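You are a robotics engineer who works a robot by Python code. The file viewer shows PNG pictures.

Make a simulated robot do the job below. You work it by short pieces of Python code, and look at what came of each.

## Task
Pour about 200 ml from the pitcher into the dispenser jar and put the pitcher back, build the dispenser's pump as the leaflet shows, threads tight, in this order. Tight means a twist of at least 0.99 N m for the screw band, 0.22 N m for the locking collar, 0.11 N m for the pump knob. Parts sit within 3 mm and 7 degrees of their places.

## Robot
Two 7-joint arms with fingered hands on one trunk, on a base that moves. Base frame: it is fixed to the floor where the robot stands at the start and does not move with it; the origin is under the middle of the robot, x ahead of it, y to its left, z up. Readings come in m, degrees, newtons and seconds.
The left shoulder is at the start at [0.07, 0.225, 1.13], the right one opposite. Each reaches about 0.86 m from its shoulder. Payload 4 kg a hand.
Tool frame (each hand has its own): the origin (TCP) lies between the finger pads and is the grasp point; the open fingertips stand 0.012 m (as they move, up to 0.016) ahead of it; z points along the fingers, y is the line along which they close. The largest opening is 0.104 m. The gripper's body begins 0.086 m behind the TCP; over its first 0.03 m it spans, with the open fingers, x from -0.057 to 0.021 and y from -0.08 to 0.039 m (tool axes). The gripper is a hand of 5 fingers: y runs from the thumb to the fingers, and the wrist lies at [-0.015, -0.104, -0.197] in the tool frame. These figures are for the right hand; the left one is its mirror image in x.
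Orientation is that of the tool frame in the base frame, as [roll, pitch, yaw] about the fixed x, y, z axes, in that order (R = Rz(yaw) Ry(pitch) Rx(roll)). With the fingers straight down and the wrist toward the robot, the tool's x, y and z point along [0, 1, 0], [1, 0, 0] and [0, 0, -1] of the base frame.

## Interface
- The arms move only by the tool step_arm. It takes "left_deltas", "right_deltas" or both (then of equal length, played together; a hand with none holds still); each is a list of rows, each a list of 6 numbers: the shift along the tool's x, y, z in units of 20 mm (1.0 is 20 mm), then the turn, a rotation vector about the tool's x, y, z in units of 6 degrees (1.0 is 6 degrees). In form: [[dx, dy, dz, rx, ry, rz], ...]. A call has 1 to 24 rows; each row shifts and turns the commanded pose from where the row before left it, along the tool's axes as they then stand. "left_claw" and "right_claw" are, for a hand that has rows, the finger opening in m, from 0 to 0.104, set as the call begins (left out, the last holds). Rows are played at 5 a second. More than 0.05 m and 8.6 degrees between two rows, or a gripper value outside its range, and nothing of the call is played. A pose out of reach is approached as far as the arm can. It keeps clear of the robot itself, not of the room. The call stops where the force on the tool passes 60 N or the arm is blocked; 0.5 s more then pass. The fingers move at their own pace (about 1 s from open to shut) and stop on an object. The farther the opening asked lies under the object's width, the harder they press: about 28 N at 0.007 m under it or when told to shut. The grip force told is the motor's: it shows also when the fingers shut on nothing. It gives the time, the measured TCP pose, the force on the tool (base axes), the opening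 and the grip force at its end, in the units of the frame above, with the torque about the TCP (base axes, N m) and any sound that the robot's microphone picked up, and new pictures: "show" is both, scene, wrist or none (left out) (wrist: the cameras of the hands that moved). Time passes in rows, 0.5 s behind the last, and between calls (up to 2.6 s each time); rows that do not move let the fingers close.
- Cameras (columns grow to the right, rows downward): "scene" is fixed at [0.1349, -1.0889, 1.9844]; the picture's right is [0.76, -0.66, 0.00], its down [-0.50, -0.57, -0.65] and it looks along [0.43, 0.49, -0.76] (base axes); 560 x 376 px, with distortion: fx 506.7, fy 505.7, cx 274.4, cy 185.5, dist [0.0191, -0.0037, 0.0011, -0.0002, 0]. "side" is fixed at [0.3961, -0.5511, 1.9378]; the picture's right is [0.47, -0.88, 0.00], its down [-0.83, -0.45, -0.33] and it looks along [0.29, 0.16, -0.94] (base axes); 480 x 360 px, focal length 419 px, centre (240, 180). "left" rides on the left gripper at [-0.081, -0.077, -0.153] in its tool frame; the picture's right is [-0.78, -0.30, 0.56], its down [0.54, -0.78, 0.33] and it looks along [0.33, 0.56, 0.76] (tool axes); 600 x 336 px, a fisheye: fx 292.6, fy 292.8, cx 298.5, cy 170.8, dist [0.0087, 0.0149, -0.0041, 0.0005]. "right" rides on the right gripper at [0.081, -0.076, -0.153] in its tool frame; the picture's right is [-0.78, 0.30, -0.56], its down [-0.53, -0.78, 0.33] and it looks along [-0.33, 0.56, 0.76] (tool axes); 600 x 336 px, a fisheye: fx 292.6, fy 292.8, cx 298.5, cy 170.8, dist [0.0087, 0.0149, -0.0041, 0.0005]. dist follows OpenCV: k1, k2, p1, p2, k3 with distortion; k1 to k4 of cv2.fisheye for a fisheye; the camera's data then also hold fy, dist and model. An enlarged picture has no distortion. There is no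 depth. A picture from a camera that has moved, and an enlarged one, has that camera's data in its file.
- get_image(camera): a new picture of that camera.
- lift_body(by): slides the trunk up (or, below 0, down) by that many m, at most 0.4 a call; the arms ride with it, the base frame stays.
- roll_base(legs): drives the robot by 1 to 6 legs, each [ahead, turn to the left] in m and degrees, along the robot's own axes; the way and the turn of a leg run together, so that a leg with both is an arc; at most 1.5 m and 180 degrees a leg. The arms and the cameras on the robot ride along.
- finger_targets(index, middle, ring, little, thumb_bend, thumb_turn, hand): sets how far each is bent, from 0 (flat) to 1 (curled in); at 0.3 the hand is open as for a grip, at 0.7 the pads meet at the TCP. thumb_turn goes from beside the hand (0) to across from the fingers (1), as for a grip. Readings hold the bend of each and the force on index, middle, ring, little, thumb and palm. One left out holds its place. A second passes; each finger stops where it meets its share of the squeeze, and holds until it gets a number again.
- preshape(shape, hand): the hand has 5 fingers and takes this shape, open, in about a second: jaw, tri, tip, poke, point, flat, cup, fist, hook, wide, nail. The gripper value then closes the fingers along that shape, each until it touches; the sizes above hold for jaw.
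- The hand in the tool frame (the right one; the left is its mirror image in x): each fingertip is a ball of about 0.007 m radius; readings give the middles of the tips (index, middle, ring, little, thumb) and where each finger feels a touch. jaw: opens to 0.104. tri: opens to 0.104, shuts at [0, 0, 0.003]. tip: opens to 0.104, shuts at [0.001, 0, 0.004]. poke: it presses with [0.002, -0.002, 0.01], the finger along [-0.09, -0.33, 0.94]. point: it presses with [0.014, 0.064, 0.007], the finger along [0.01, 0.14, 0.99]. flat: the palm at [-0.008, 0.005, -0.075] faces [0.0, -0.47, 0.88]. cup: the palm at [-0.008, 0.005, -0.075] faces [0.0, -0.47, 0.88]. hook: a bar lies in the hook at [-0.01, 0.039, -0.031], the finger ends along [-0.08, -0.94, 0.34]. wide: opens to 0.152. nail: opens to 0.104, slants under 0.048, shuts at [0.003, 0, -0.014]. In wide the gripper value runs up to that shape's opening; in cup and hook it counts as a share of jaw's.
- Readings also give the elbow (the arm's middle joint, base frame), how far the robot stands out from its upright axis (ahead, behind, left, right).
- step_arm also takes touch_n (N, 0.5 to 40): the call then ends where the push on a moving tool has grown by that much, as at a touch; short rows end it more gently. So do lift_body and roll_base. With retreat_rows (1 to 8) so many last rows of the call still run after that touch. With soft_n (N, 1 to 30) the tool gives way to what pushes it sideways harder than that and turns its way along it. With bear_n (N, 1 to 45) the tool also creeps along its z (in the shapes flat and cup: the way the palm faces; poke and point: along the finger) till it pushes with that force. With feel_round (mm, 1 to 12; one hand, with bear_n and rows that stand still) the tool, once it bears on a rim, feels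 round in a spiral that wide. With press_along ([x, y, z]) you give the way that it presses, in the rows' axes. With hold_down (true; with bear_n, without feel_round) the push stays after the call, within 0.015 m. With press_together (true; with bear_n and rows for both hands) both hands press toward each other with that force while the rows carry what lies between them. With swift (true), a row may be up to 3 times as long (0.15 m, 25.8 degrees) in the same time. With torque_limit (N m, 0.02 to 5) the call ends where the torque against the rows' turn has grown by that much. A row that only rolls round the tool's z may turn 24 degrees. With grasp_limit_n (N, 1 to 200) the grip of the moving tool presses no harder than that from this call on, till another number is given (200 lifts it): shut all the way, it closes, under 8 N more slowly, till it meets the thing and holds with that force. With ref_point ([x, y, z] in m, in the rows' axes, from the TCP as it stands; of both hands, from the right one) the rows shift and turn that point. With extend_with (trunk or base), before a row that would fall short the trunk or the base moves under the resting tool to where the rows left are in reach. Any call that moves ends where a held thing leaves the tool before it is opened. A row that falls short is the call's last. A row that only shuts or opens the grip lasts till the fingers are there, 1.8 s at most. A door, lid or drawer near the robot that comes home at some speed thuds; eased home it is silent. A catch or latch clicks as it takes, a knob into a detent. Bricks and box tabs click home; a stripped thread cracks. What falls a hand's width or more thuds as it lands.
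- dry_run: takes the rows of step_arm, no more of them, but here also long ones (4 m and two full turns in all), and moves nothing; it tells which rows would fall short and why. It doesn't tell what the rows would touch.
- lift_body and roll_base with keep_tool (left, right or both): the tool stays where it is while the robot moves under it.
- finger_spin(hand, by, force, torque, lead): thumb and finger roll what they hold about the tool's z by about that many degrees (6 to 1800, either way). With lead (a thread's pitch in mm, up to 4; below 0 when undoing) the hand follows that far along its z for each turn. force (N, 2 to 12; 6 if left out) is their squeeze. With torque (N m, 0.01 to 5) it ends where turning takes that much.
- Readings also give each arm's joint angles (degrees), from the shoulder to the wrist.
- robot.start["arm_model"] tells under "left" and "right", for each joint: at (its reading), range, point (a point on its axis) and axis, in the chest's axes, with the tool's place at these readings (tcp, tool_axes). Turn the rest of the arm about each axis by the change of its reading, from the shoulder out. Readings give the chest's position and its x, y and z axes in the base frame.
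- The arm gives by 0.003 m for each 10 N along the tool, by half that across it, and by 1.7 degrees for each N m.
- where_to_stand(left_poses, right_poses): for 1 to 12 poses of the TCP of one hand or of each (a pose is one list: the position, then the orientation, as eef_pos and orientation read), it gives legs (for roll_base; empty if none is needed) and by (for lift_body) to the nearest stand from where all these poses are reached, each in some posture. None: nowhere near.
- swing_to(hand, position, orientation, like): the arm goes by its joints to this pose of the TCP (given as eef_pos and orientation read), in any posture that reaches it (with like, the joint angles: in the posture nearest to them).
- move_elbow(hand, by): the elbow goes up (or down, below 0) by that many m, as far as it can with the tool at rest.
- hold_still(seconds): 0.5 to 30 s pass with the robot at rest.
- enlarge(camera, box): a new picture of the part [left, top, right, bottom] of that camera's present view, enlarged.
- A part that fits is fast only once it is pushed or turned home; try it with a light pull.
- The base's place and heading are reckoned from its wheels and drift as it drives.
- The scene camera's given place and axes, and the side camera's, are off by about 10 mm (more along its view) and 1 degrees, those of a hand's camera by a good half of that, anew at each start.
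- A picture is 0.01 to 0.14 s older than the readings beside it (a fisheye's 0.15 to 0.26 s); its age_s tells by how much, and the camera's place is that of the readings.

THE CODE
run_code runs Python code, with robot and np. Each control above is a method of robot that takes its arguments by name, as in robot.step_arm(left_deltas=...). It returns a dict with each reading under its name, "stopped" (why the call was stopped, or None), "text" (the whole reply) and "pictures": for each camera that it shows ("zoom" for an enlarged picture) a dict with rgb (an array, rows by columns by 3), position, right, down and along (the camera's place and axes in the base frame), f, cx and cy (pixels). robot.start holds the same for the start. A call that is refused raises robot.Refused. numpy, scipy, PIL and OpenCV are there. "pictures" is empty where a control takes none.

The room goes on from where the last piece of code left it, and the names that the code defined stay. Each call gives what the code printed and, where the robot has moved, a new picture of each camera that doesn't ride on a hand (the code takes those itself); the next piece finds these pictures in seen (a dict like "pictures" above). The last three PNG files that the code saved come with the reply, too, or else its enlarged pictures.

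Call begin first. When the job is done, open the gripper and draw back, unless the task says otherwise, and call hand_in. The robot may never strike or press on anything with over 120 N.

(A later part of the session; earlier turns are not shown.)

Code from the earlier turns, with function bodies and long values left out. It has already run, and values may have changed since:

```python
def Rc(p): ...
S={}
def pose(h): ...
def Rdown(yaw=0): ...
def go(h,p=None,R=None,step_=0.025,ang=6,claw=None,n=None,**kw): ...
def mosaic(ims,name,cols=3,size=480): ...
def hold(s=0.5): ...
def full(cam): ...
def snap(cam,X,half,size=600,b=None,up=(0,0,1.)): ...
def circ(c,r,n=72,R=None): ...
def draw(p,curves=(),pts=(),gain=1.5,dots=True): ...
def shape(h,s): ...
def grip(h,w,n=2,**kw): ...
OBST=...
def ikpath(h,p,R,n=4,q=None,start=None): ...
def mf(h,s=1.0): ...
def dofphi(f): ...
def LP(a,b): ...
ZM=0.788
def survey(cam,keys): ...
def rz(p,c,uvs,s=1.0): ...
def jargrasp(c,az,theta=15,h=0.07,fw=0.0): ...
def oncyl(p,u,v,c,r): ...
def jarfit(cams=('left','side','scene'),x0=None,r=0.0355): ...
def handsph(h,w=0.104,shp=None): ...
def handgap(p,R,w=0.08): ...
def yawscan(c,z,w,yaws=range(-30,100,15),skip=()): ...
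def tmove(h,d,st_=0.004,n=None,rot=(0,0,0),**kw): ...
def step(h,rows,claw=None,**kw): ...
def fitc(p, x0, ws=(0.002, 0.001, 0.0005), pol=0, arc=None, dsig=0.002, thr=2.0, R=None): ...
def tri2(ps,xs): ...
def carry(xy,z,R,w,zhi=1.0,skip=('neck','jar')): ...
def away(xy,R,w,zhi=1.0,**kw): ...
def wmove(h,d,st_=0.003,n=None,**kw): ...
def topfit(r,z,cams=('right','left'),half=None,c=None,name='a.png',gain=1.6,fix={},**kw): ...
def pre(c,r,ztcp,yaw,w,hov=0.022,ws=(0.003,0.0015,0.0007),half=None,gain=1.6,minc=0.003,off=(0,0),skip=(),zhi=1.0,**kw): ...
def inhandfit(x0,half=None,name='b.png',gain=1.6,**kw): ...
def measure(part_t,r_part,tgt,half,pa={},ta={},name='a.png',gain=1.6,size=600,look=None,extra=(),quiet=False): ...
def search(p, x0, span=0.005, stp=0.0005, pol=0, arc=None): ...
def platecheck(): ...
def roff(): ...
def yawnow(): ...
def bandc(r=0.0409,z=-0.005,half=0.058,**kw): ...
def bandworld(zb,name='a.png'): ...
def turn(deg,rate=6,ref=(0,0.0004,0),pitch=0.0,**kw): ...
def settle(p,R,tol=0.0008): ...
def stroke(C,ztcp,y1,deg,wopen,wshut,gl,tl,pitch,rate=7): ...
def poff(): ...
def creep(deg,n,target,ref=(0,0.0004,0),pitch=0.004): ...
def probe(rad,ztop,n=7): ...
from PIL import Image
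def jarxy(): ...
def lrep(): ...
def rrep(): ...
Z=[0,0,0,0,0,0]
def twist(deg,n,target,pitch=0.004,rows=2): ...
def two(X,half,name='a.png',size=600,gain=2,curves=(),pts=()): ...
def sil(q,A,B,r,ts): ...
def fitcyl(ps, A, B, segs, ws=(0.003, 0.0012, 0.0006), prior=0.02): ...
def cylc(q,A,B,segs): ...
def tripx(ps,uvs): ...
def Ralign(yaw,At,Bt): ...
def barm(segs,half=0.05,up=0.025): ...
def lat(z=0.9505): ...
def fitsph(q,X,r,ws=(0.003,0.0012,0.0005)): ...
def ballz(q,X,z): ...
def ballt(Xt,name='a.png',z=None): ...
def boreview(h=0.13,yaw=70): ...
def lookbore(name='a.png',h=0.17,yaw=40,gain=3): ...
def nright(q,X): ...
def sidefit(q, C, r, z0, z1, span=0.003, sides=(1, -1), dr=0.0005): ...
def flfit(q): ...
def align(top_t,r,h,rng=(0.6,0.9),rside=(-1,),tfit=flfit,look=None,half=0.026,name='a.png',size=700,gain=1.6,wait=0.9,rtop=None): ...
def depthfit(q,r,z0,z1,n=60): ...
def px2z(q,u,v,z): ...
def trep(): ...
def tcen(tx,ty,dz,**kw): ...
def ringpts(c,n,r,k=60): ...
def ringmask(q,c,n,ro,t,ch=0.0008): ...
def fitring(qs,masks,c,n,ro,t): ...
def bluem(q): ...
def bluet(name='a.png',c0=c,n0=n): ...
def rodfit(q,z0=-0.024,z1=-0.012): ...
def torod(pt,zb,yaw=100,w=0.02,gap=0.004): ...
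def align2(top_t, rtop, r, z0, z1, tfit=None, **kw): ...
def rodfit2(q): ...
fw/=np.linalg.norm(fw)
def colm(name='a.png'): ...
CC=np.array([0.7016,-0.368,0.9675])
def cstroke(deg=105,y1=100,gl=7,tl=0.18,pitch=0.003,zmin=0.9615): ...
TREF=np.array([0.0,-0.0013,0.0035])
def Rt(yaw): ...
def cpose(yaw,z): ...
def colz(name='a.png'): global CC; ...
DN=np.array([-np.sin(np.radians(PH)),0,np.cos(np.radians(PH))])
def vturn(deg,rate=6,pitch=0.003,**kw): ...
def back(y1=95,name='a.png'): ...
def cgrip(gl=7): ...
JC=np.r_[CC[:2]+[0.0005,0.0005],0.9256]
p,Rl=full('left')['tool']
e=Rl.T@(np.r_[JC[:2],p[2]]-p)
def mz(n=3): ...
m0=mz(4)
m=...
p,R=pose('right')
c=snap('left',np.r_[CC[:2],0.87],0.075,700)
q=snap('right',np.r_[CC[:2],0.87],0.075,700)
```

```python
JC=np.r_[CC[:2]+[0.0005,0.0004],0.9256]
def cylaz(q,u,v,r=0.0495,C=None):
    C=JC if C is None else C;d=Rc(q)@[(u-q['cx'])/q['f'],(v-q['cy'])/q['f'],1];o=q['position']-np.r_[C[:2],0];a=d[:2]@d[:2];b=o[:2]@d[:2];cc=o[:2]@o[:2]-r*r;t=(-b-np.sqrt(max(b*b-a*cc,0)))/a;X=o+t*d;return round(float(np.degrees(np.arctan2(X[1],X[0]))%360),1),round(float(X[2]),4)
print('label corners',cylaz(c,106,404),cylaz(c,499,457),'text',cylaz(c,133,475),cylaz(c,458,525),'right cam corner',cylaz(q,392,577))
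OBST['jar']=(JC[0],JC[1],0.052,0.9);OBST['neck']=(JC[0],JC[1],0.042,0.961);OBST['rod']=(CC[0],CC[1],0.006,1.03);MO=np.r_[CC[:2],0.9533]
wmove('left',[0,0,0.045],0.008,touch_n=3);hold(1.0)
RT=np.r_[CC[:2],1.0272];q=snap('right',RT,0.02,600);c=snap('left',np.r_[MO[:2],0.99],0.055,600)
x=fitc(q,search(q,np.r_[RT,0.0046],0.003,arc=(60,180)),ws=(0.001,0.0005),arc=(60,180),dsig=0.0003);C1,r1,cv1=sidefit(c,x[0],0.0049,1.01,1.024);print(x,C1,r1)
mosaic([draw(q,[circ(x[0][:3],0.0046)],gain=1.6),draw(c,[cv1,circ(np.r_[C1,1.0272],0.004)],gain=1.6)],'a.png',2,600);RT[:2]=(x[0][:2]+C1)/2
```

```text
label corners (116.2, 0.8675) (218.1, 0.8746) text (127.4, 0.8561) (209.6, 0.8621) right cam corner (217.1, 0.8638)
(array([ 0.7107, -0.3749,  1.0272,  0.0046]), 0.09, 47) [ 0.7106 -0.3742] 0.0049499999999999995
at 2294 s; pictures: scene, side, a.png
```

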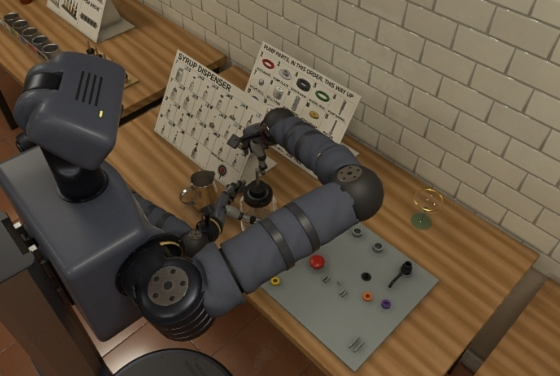

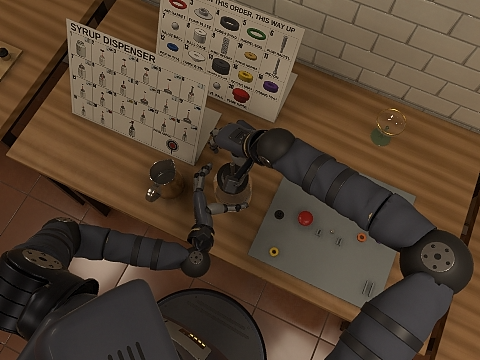

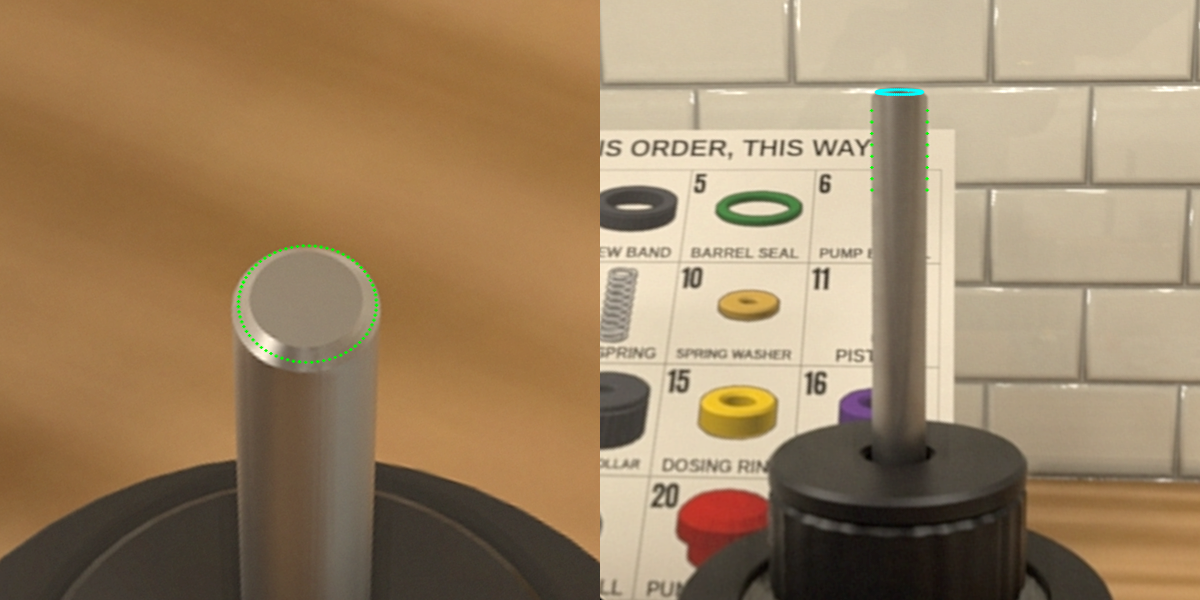

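```python
def pickring(key,yaw,zhi=1.06):
    c=np.array([OBST[key][0],OBST[key][1],0.7953]);shape('right','tip') if S['right_shape']!='tip' else None
    d=pre(c,0.0119,0.803,yaw,0.038,hov=0.02,off=(0.0005,0.0),gain=1.6,skip=(key,),zhi=zhi,half=0.028,arc=(70,180),ws=(0.003,0.0015,0.0006))
    tmove('right',d,0.004,touch_n=2)
    x=inhandfit([0.0005,-0.001,S['right_eef_pos'][2]-0.7953,0.0119],name=None,dsig=0.0003,arc=(70,180),ws=(0.002,0.001,0.0005))
    e=x[:2]-[0.0005,-0.001];assert np.linalg.norm(e)<0.003
    tmove('right',np.r_[e*(np.linalg.norm(e)>0.0006),0.0015],n=2);step('right',[Z]*5,bear_n=1.5)
    step('right',[Z]*6,0.0,grasp_limit_n=3.5,bear_n=1.5);hold(0.5);rrep();print(S.get('right_touch'))
    x=inhandfit([0.0005,-0.001,S['right_eef_pos'][2]-0.7953,0.0119],name=None,dsig=0.0003,arc=(70,180),ws=(0.002,0.001,0.0005))
    wmove('right',[0,0,0.006],0.002);hold(1.0);x=inhandfit(x,name='b.png',dsig=0.0004,arc=(70,180),ws=(0.0015,0.0006));rrep();print(S.get('right_touch'));return x
shape('right','tip');grip('right',0.038,2);print([(y,handgap(np.array([0.619,-0.5505,0.80]),Rdown(y),0.038),handgap(np.array([0.619,-0.5505,0.88]),Rdown(y),0.038),handgap(np.array([0.619,-0.5505,0.95]),Rdown(y),0.038)) for y in (60,80,100)])
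x=pickring('yellow',85)
```

```text
[(60, np.float64(0.073), np.float64(0.065), np.float64(0.088)), (80, np.float64(0.073), np.float64(0.064), np.float64(0.088)), (100, np.float64(0.062), np.float64(0.068), np.float64(0.091))]
every row is in reach (0.046, 'teeA')
seen [ 0.6191 -0.5507  0.7954] 0.07 68 in tool [-0.0017 -0.0014  0.0273]
in hand [-0.0003 -0.0005  0.0082  0.0119] 0.04 64
yaw 85.1 z 0.8000 w 0.0202 gf 3.6 ff [3.4, 0.1, 0.0, 0.0, 3.9, 0.0] F [0.4, 0.4, 1.0] M [0.01, -0.01, -0.01] | LM [-0.02, -0.03, 0.01] Lff [0.1, 0.1, 0.0, 0.0, 0.1, 0.0]
[[0.002, 0.0128, 0.0045], None, None, None, [0.0, -0.011, 0.0043]]
in hand [0.0017 0.0007 0.0044 0.0119] 0.03 52
in hand [ 0.0016 -0.0037  0.0067  0.0119] 0.2 22
yaw 85.1 z 0.8061 w 0.0186 gf 3.9 ff [1.1, 0.0, 0.1, 0.0, 1.1, 0.1] F [0.8, -0.2, 0.5] M [0.0, -0.02, 0.0] | LM [-0.01, 0.01, 0.05] Lff [0.0, 0.0, 0.0, 0.0, 0.1, 0.0]
[[0.0014, 0.0096, 0.0044], None, None, None, [-0.0007, -0.0116, 0.0106]]
at 2316 s; pictures: scene, side, a.png, b.png
```

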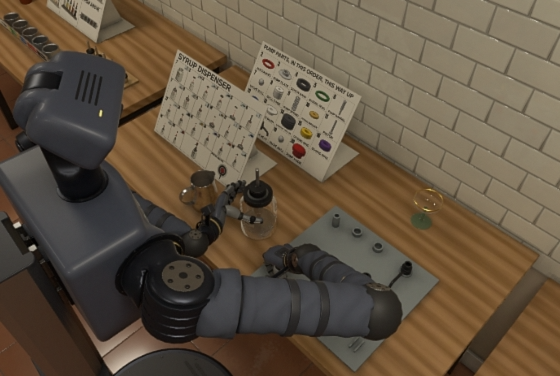

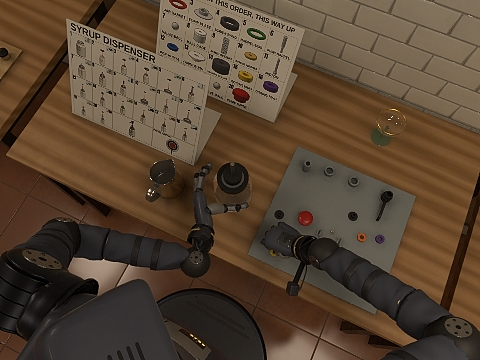

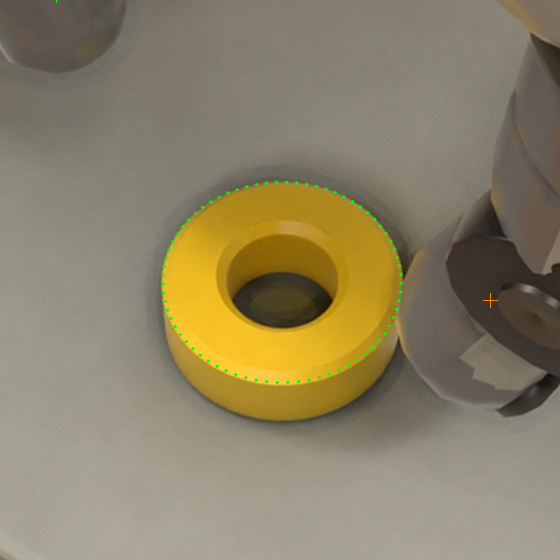

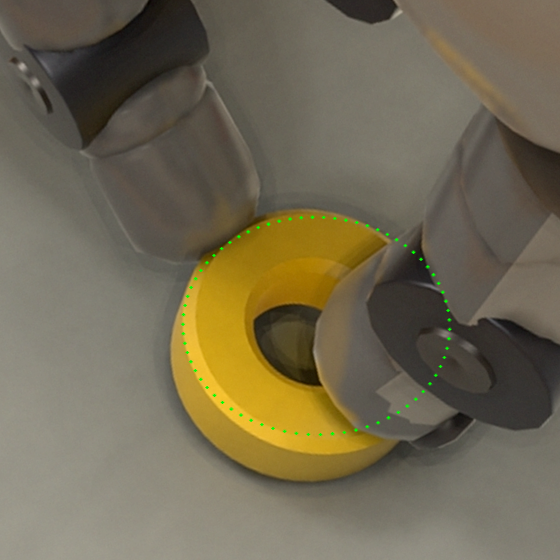

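```python
grip('right',0.040,3);wmove('right',[0,0,0.025],0.005);shape('right','nail');grip('right',0.036,2);hold(0.6)
q=snap('right',[0.619,-0.5505,0.795],0.03,600);x=fitc(q,search(q,np.array([0.619,-0.5505,0.7953,0.0119]),0.006,arc=(70,180)),ws=(0.001,0.0005),dsig=0.0003,arc=(70,180));print(x)
Image.fromarray(draw(q,[circ(x[0][:3],0.0119)],gain=1.6)).save('c.png');OBST['yellow']=(x[0][0],x[0][1],0.012,0.797)
def pickring(key,yaw,zhi=1.06):
    c=np.array([OBST[key][0],OBST[key][1],0.7953]);T=np.array([0.002,-0.0007])
    d=pre(c,0.0119,ZM-0.002,yaw,0.036,hov=0.022,off=(0.002,0.0003),gain=1.6,skip=(key,),zhi=zhi,half=0.028,arc=(70,180),ws=(0.003,0.0015,0.0006))
    tmove('right',d,0.004,touch_n=2)
    x=inhandfit([*T,S['right_eef_pos'][2]-0.7953,0.0119],name=None,dsig=0.0003,arc=(70,180),ws=(0.002,0.001,0.0005))
    e=x[:2]-T;assert np.linalg.norm(e)<0.003
    if np.linalg.norm(e)>0.0007: tmove('right',np.r_[e,0],n=1)
    step('right',[Z]*6,bear_n=3);step('right',[Z]*6,0.0,grasp_limit_n=5,bear_n=3);rrep();print(S.get('right_touch'))
    x=inhandfit([*T,-0.0132,0.0119],name=None,dsig=0.0003,arc=(70,180),ws=(0.002,0.001,0.0005))
    wmove('right',[0,0,0.007],0.004);hold(1.5);x=inhandfit(x,name='b.png',dsig=0.0004,arc=(70,180),ws=(0.0015,0.0006));rrep();print(S.get('right_touch'));return x
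assert x[2]>40
x=pickring('yellow',85,zhi=0.82)
```

```text
(array([ 0.6199, -0.5524,  0.7954,  0.0119]), 0.04, 66)
every row is in reach (0.035, 'teeA')
Traceback (most recent call last):
  File "code74", line 6, in pre
    away(t[:2],R,w,zhi,claw=w);mv('right',t+[0,0,hov],R,w,minc,skip=skip,zmin=0.7,step_=0.012);hold(1)
    ~~~~^^^^^^^^^^^^^^^^^^^^^^
  File "code70", line 35, in away
    mv('right',np.r_[xy[:2],max(zhi,0)],R,w,0.012,step_=0.022,**kw)
    ~~^^^^^^^^^^^^^^^^^^^^^^^^^^^^^^^^^^^^^^^^^^^^^^^^^^^^^^^^^^^^^
  File "code57", line 10, in mv
    chk(h,p,R,w,minc,skip=skip,zmin=zmin);return go(h,p,R,**kw)
    ~~~^^^^^^^^^^^^^^^^^^^^^^^^^^^^^^^^^^
  File "code57", line 7, in chk
    assert c[0]>minc,c
           ^^^^^^^^^
AssertionError: (0.004, 'table')
at 2322 s; pictures: scene, side, c.png
```

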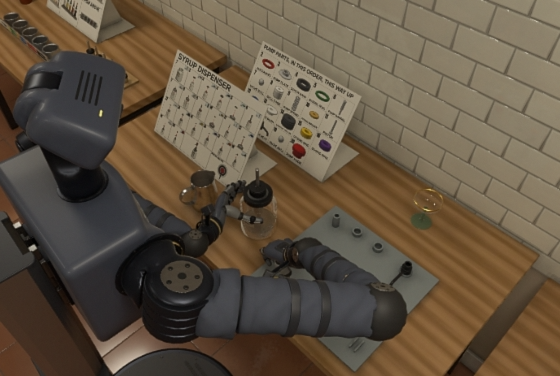

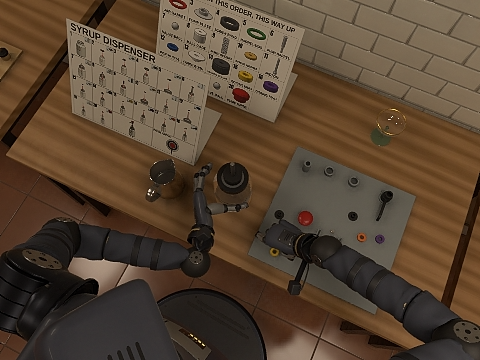

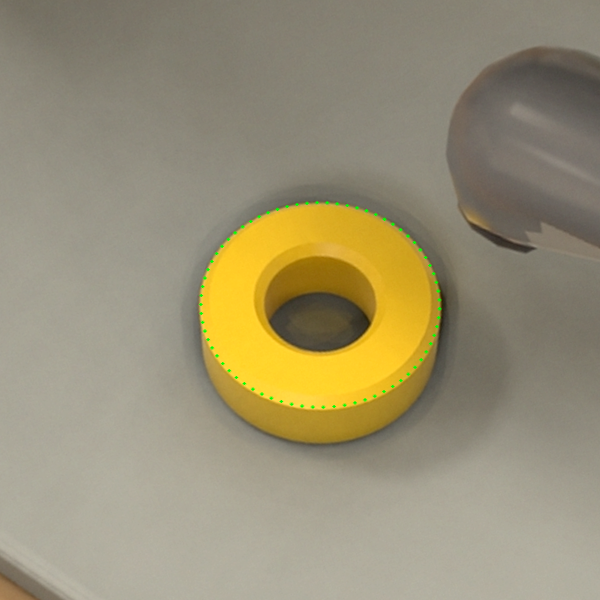

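```python
x=pickring('yellow',85,zhi=0.84)
```

```text
every row is in reach (0.035, 'teeA')
seen [ 0.6197 -0.5528  0.7952] 0.04 62 in tool [ 0.0014 -0.0013  0.0133]
in hand [ 0.0027 -0.0012 -0.0097  0.0119] 0.04 68
yaw 85.1 z 0.7813 w 0.0191 gf 5.5 ff [9.0, 0.1, 0.1, 0.0, 6.7, 0.0] F [0.3, -0.1, 3.3] M [0.09, 0.01, 0.05] | LM [0.01, -0.01, 0.04] Lff [0.0, 0.0, 0.0, 0.1, 0.0, 0.0]
[[0.0032, 0.012, -0.0105], None, None, None, [0.003, -0.0116, -0.0153]]
in hand [ 0.0017 -0.0002 -0.0137  0.0119] 0.02 47
in hand [ 0.0018 -0.0004 -0.0135  0.0119] 0.03 47
yaw 85.1 z 0.7855 w 0.018 gf 4.9 ff [4.8, 0.0, 0.0, 0.1, 4.8, 0.1] F [-0.6, 0.2, -0.6] M [-0.02, -0.02, 0.03] | LM [0.02, -0.03, 0.01] Lff [0.0, 0.0, 0.0, 0.0, 0.0, 0.0]
[[0.0021, 0.0115, -0.0121], None, None, None, [0.0025, -0.012, -0.014]]
at 2336 s; pictures: scene, side, a.png, b.png
```

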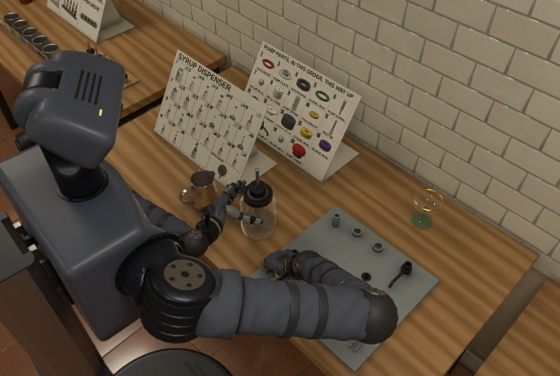

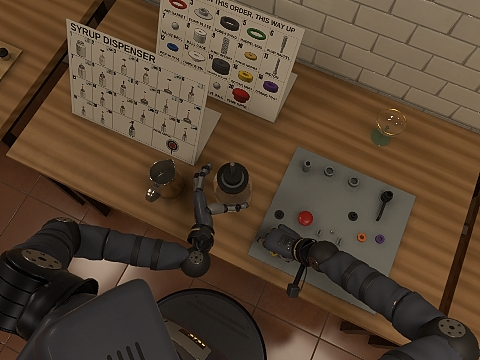

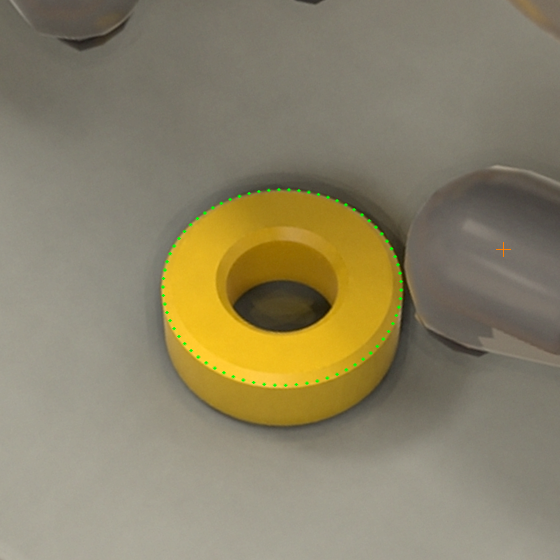

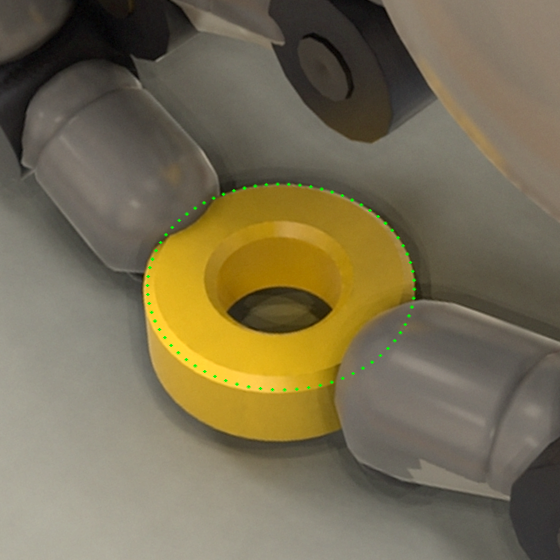

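```python
x0=x.copy();hold(3);x=inhandfit(x,name=None,dsig=0.0004,arc=(70,180),ws=(0.0015,0.0006));print(S['right_finger forces'],S['right_gripper_width'])
assert np.linalg.norm(x[:3]-x0[:3])<0.001
del OBST['yellow'];pt=x[:3].copy();torod(pt,-0.0055,w=0.024)
d=align(pt,0.0119,0.0075,rng=(0.45,0.8),rtop=0.0119,tfit=rodfit,half=0.024);rrep()
```

```text
in hand [ 0.0018 -0.0006 -0.0135  0.0119] 0.03 47
[4.8, 0.1, 0.0, 0.0, 4.8, 0.1] 0.018
   right-only offset mm [0.4 0.2] dz 12.3
right side off 0.22 (0.08, 44) 0.005 [ 0.7103 -0.3742  1.0272]
left side off 0.74 0.011550000000000001 0.005 [ 0.7107 -0.3746  1.0272]
offset mm [-0.31 -0.78] tcp [ 0.7126 -0.3733  1.0259]
yaw 100.0 z 1.0264 w 0.0185 gf 5.2 ff [5.4, 0.0, 0.1, 0.0, 5.5, 0.0] F [0.8, -0.5, 1.3] M [-0.03, -0.03, -0.02] | LM [0.04, -0.01, -0.01] Lff [0.0, 0.0, 0.0, 0.0, 0.0, 0.0]
at 2349 s; pictures: scene, side, a.png
```

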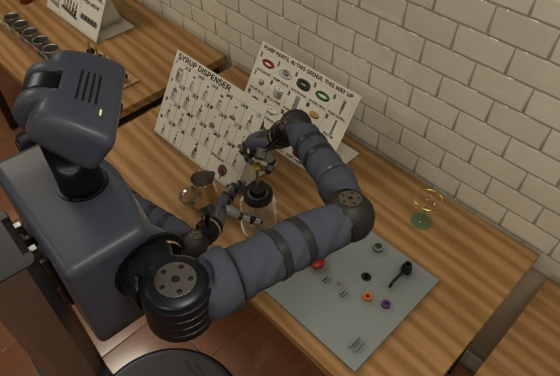

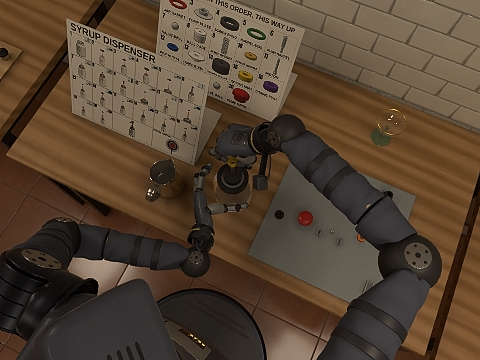

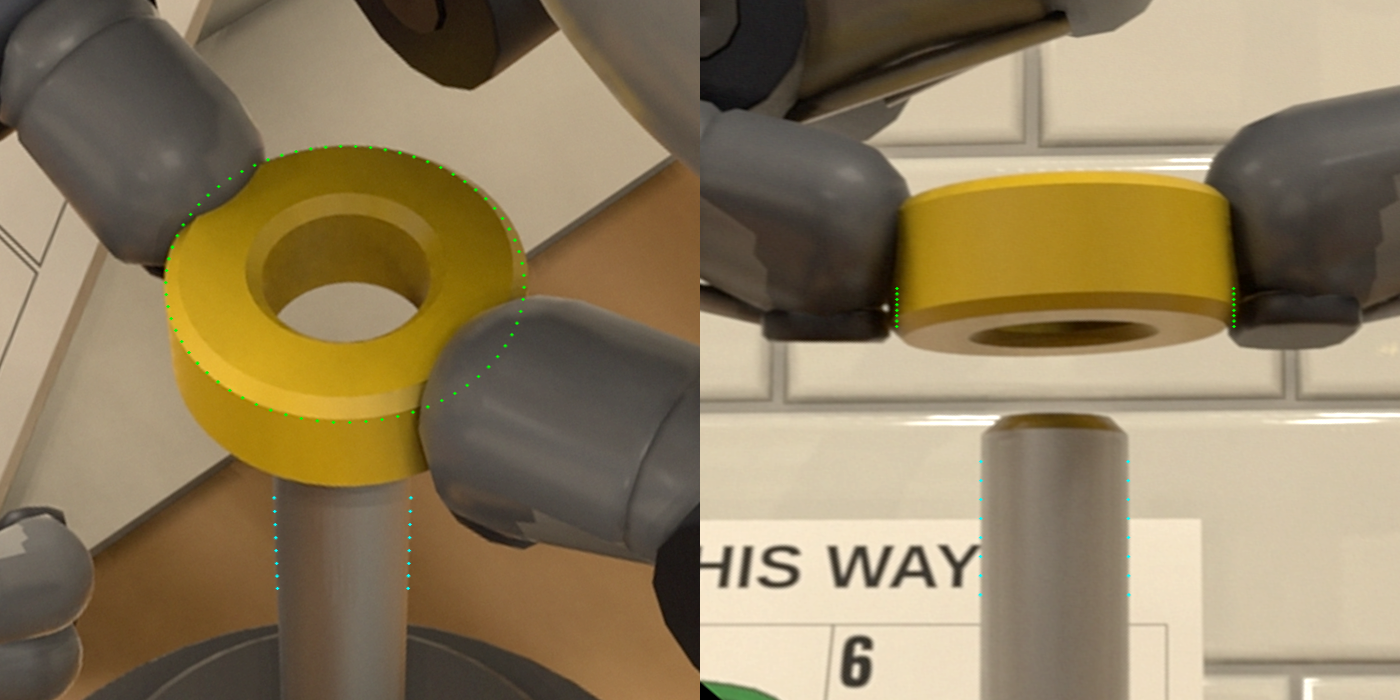

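```python
def threadring(d,gap):
    wmove('right',[-d[0],-d[1],-(gap-0.002)],0.002);hold(0.5)
    r=wmove('right',[0,0,-0.016],0.0008,touch_n=1.2);f=mf('right',0.6);print(f,S['right_eef_pos'],S['right_finger forces']);two(RT-[0,0,0.006],0.024,'b.png',gain=1.6)
    return not r['stopped'] and np.linalg.norm(f)<1.2
def dropring():
    r=grip('right',0.04,3);print([l for l in r['text'].split('\n') if 'hear' in l.lower()]);wmove('right',[0,0,0.035],0.005,touch_n=2);hold(0.8);two(np.r_[RT[:2],0.985],0.05,'a.png',gain=1.6)
if threadring(d,0.0053): dropring()
```

```text
[0.22 0.07 0.41] [0.7127, -0.3729, 1.0068] [4.6, 0.0, 0.0, 0.0, 4.6, 0.1]
[]
at 2360 s; pictures: scene, side, b.png, a.png
```

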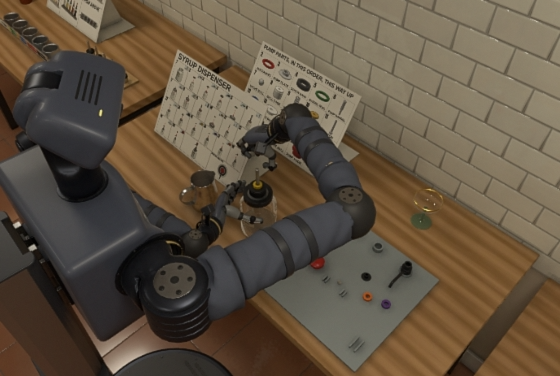

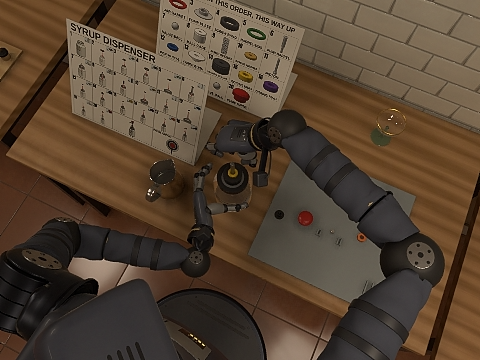

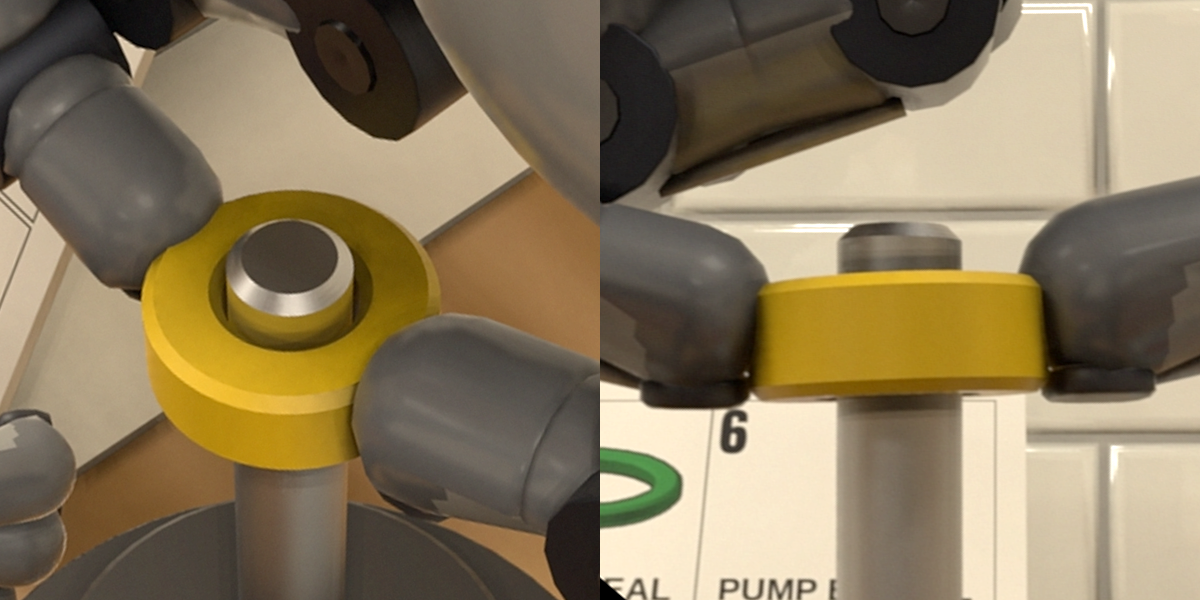

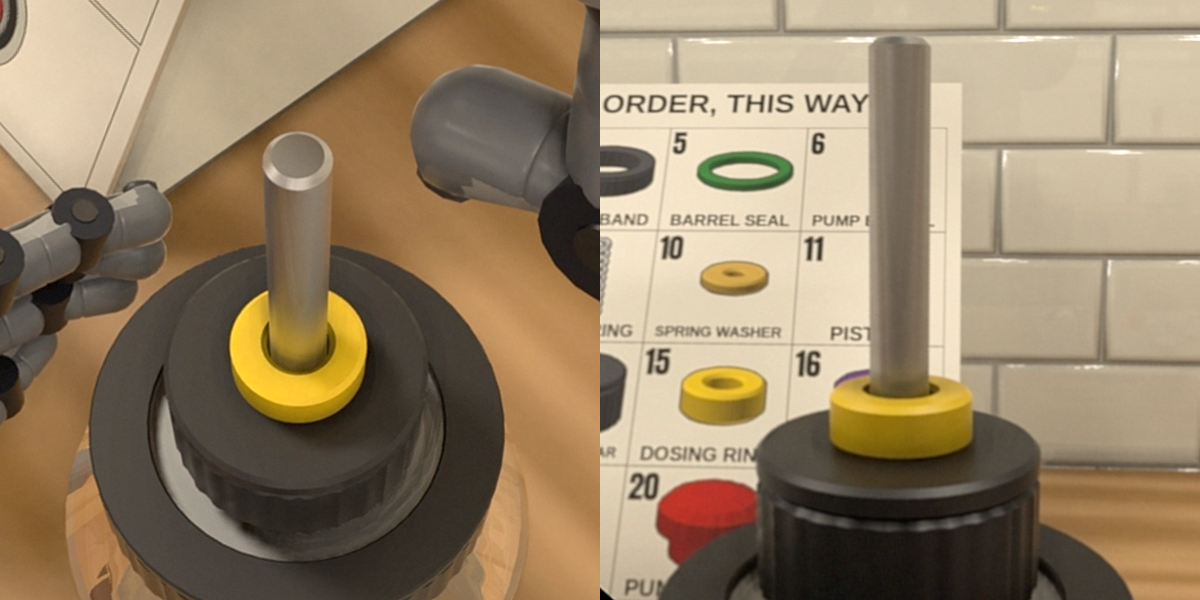

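```python
grip('right',0.036,2);yawscan(OBST['purple'][:2],ZM-0.005,0.036,range(-20,100,10),skip=('purple',))
for y in (0,60,70): print(y,ikpath('right',np.r_[OBST['purple'][:2],0.783],Rdown(y),5))
```

```text
[(-20, 0.013, 'orange'), (-10, 0.021, 'orange'), (0, 0.013, 'spout3'), (10, 0.005, 'spout3'), (20, -0.002, 'spout3'), (30, -0.005, 'spout3'), (40, -0.004, 'spout3'), (50, 0.001, 'spout3'), (60, 0.008, 'spout3'), (70, 0.008, 'spout3'), (80, 0.001, 'spout3'), (90, -0.006, 'spout3')]
0 (array([ 51.2213,  51.3826, -87.9865,  81.9149,  28.8854, -34.3102,  64.2116]), np.float64(5.4808959447507683e-05))
60 (array([ 55.711 ,  46.0716, -88.0602,  56.3522, 126.1164, -40.0026, -77.9087]), np.float64(8.413985195050975e-05))
70 (array([ 56.2376,  42.5853, -86.736 ,  49.0975, 128.3148, -49.4329, -89.5472]), np.float64(9.449909969471535e-05))
at 2361 s; pictures: scene, side
```

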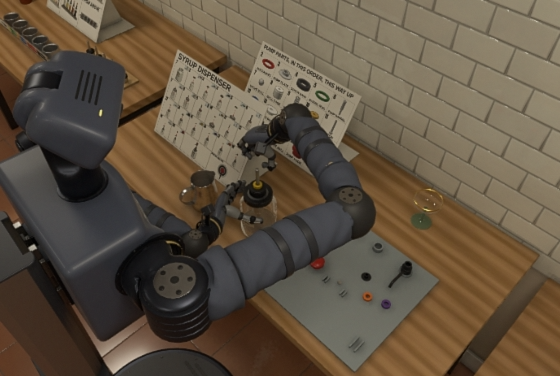

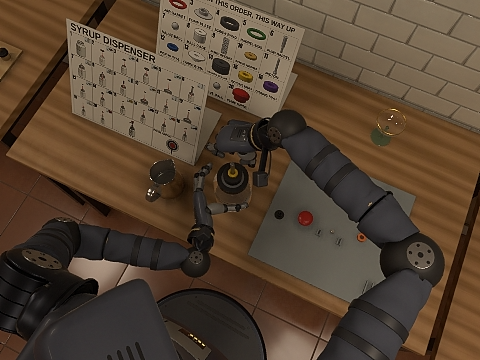

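```python
x=pickring('purple',-8,zhi=1.05);x0=x.copy();hold(2);x=inhandfit(x,name=None,dsig=0.0004,arc=(70,180),ws=(0.0015,0.0006));print(S['right_finger forces'],S['right_gripper_width'],S['right_joint angles'])
```

```text
every row is in reach (0.022, 'spout3')
seen [ 0.7916 -0.7912  0.7955] 0.09 57 in tool [0.0035 0.0008 0.0131]
in hand [ 0.0019 -0.0011 -0.0095  0.0119] 0.2 33
yaw -7.6 z 0.7813 w 0.019 gf 5.1 ff [8.0, 0.0, 0.0, 0.0, 6.0, 0.0] F [-0.4, -0.1, 3.7] M [0.02, -0.03, -0.01] | LM [0.01, -0.01, 0.03] Lff [0.1, 0.1, 0.1, 0.0, 0.1, 0.0]
[[0.0029, 0.013, -0.0109], None, None, None, [0.0021, -0.0122, -0.0138]]
in hand [ 0.0012 -0.0003 -0.0139  0.0119] 0.1 47
in hand [ 0.0015 -0.0003 -0.0137  0.0119] 0.07 45
yaw -7.7 z 0.7867 w 0.0183 gf 4.5 ff [5.3, 0.1, 0.1, 0.0, 5.5, 0.1] F [0.5, -0.1, 0.5] M [0.0, 0.0, 0.0] | LM [0.03, 0.01, -0.04] Lff [0.0, 0.0, 0.1, 0.0, 0.0, 0.0]
[[0.0024, 0.0107, -0.0124], None, None, None, [0.0021, -0.0119, -0.0147]]
in hand [ 0.0016 -0.0003 -0.0137  0.0119] 0.08 44
[5.4, 0.1, 0.1, 0.1, 5.3, 0.1] 0.0183 [70.0, 47.8, -116.4, 83.3, 24.5, -35.1, 92.4]
at 2385 s; pictures: scene, side, a.png, b.png
```

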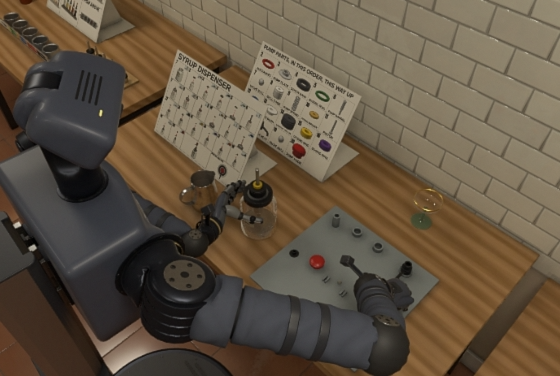

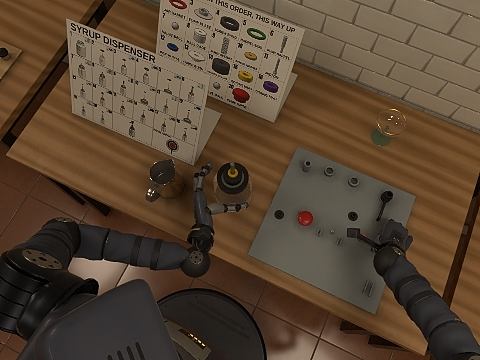

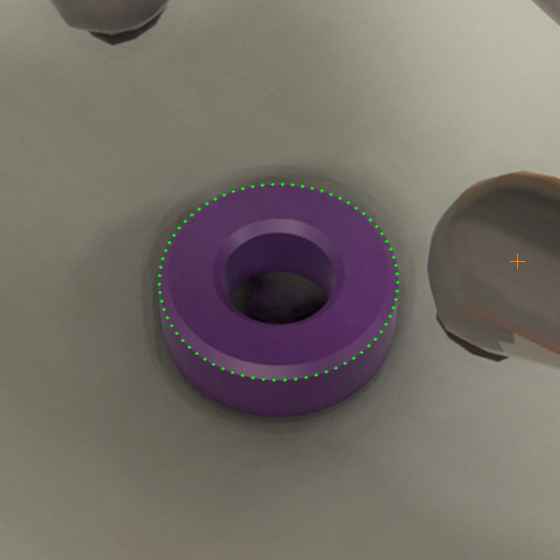

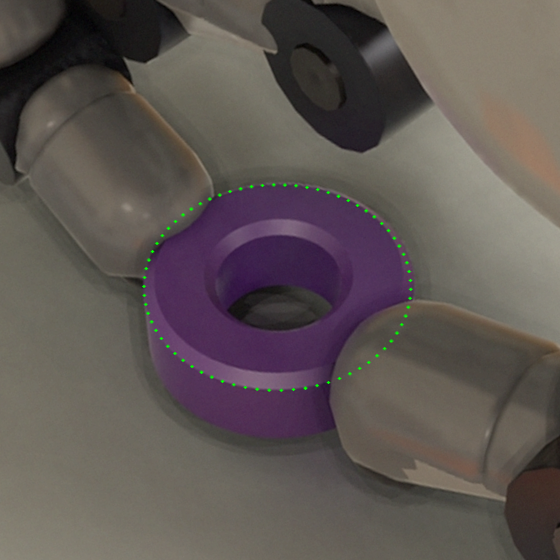

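```python
del OBST['purple'];pt=x[:3].copy();torod(pt,-0.0055,w=0.024)
d=align(pt,0.0116,0.0075,rng=(0.45,0.8),rtop=0.0119,tfit=rodfit,half=0.024,gain=2);rrep()
```

```text
right-only offset mm [ 0.2 -0.1] dz 12.1
right side off 0.19 (0.11, 44) 0.0049 [ 0.7107 -0.3745  1.0272]
left side off 1.47 0.011349999999999999 0.005 [ 0.7106 -0.3743  1.0272]
offset mm [-0.95 -1.6 ] tcp [ 0.7121 -0.3739  1.0255]
yaw 100.1 z 1.0259 w 0.0182 gf 5.1 ff [5.3, 0.0, 0.0, 0.0, 5.2, 0.0] F [0.4, 0.1, -0.2] M [-0.01, 0.02, -0.01] | LM [0.0, -0.02, -0.04] Lff [0.1, 0.0, 0.0, 0.0, 0.0, 0.0]
at 2397 s; pictures: scene, side, a.png
```

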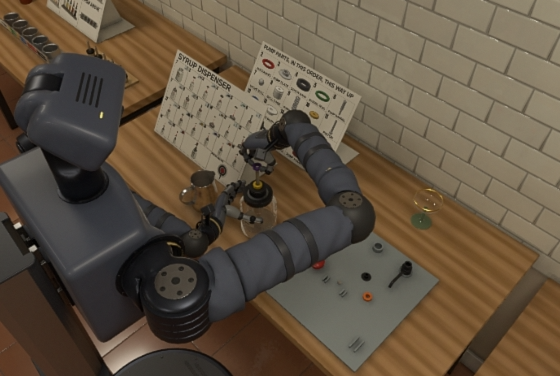

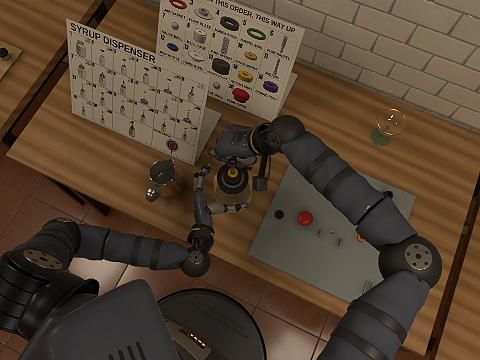

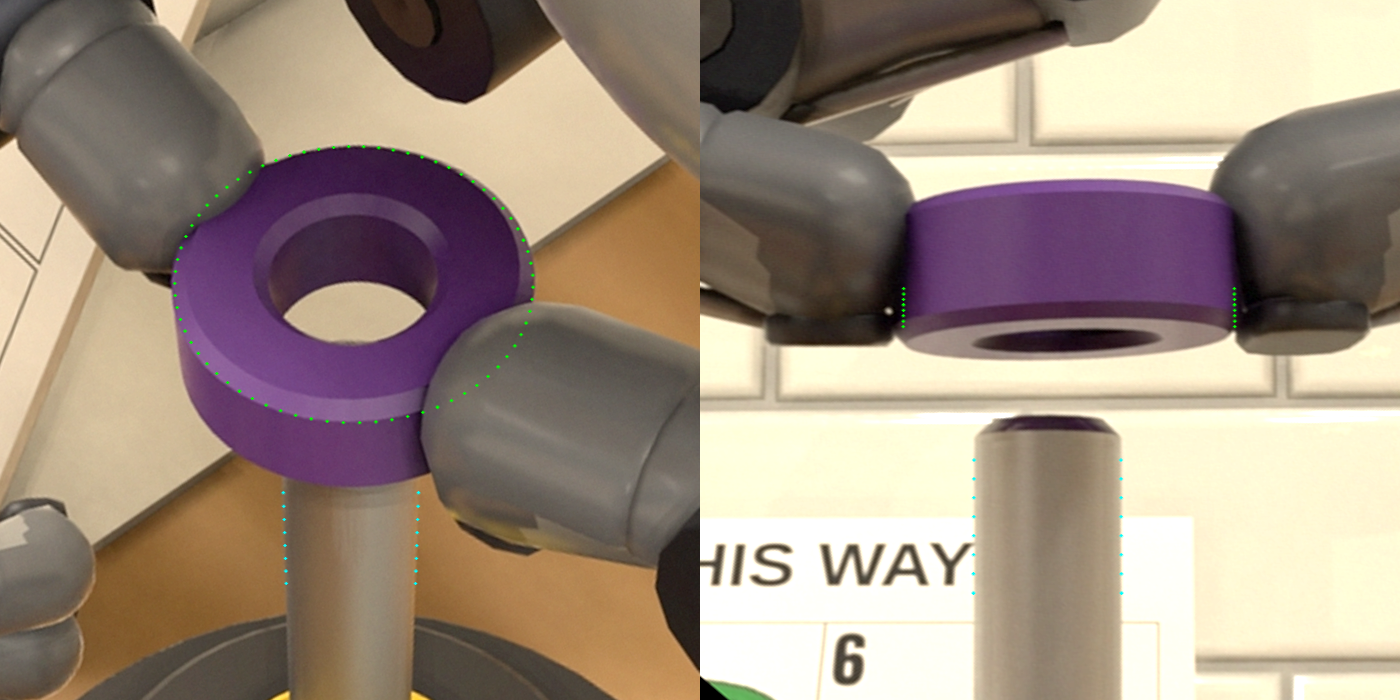

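```python
wmove('right',[-d[0]*0.9,-d[1]*0.9,-0.0015],n=2);d=align(pt,0.0116,0.0075,rng=(0.45,0.8),rtop=0.0119,tfit=rodfit,half=0.024,gain=2,name='c.png')
assert np.linalg.norm(d)<0.0012
if threadring(d*0.7,0.0037): dropring()
```

```text
right-only offset mm [ 0.7 -0.1] dz 10.2
right side off 0.59 (0.1, 44) 0.005 [ 0.7106 -0.3745  1.0272]
left side off 0.46 0.01175 0.005 [ 0.7107 -0.3744  1.0272]
offset mm [ 0.44 -0.41] tcp [ 0.7125 -0.3738  1.0236]
[-0.11 -0.19  0.26] [0.7127, -0.3735, 1.0063] [5.2, 0.0, 0.0, 0.0, 5.2, 0.1]
[]
at 2409 s; pictures: scene, side, c.png, b.png, a.png
```

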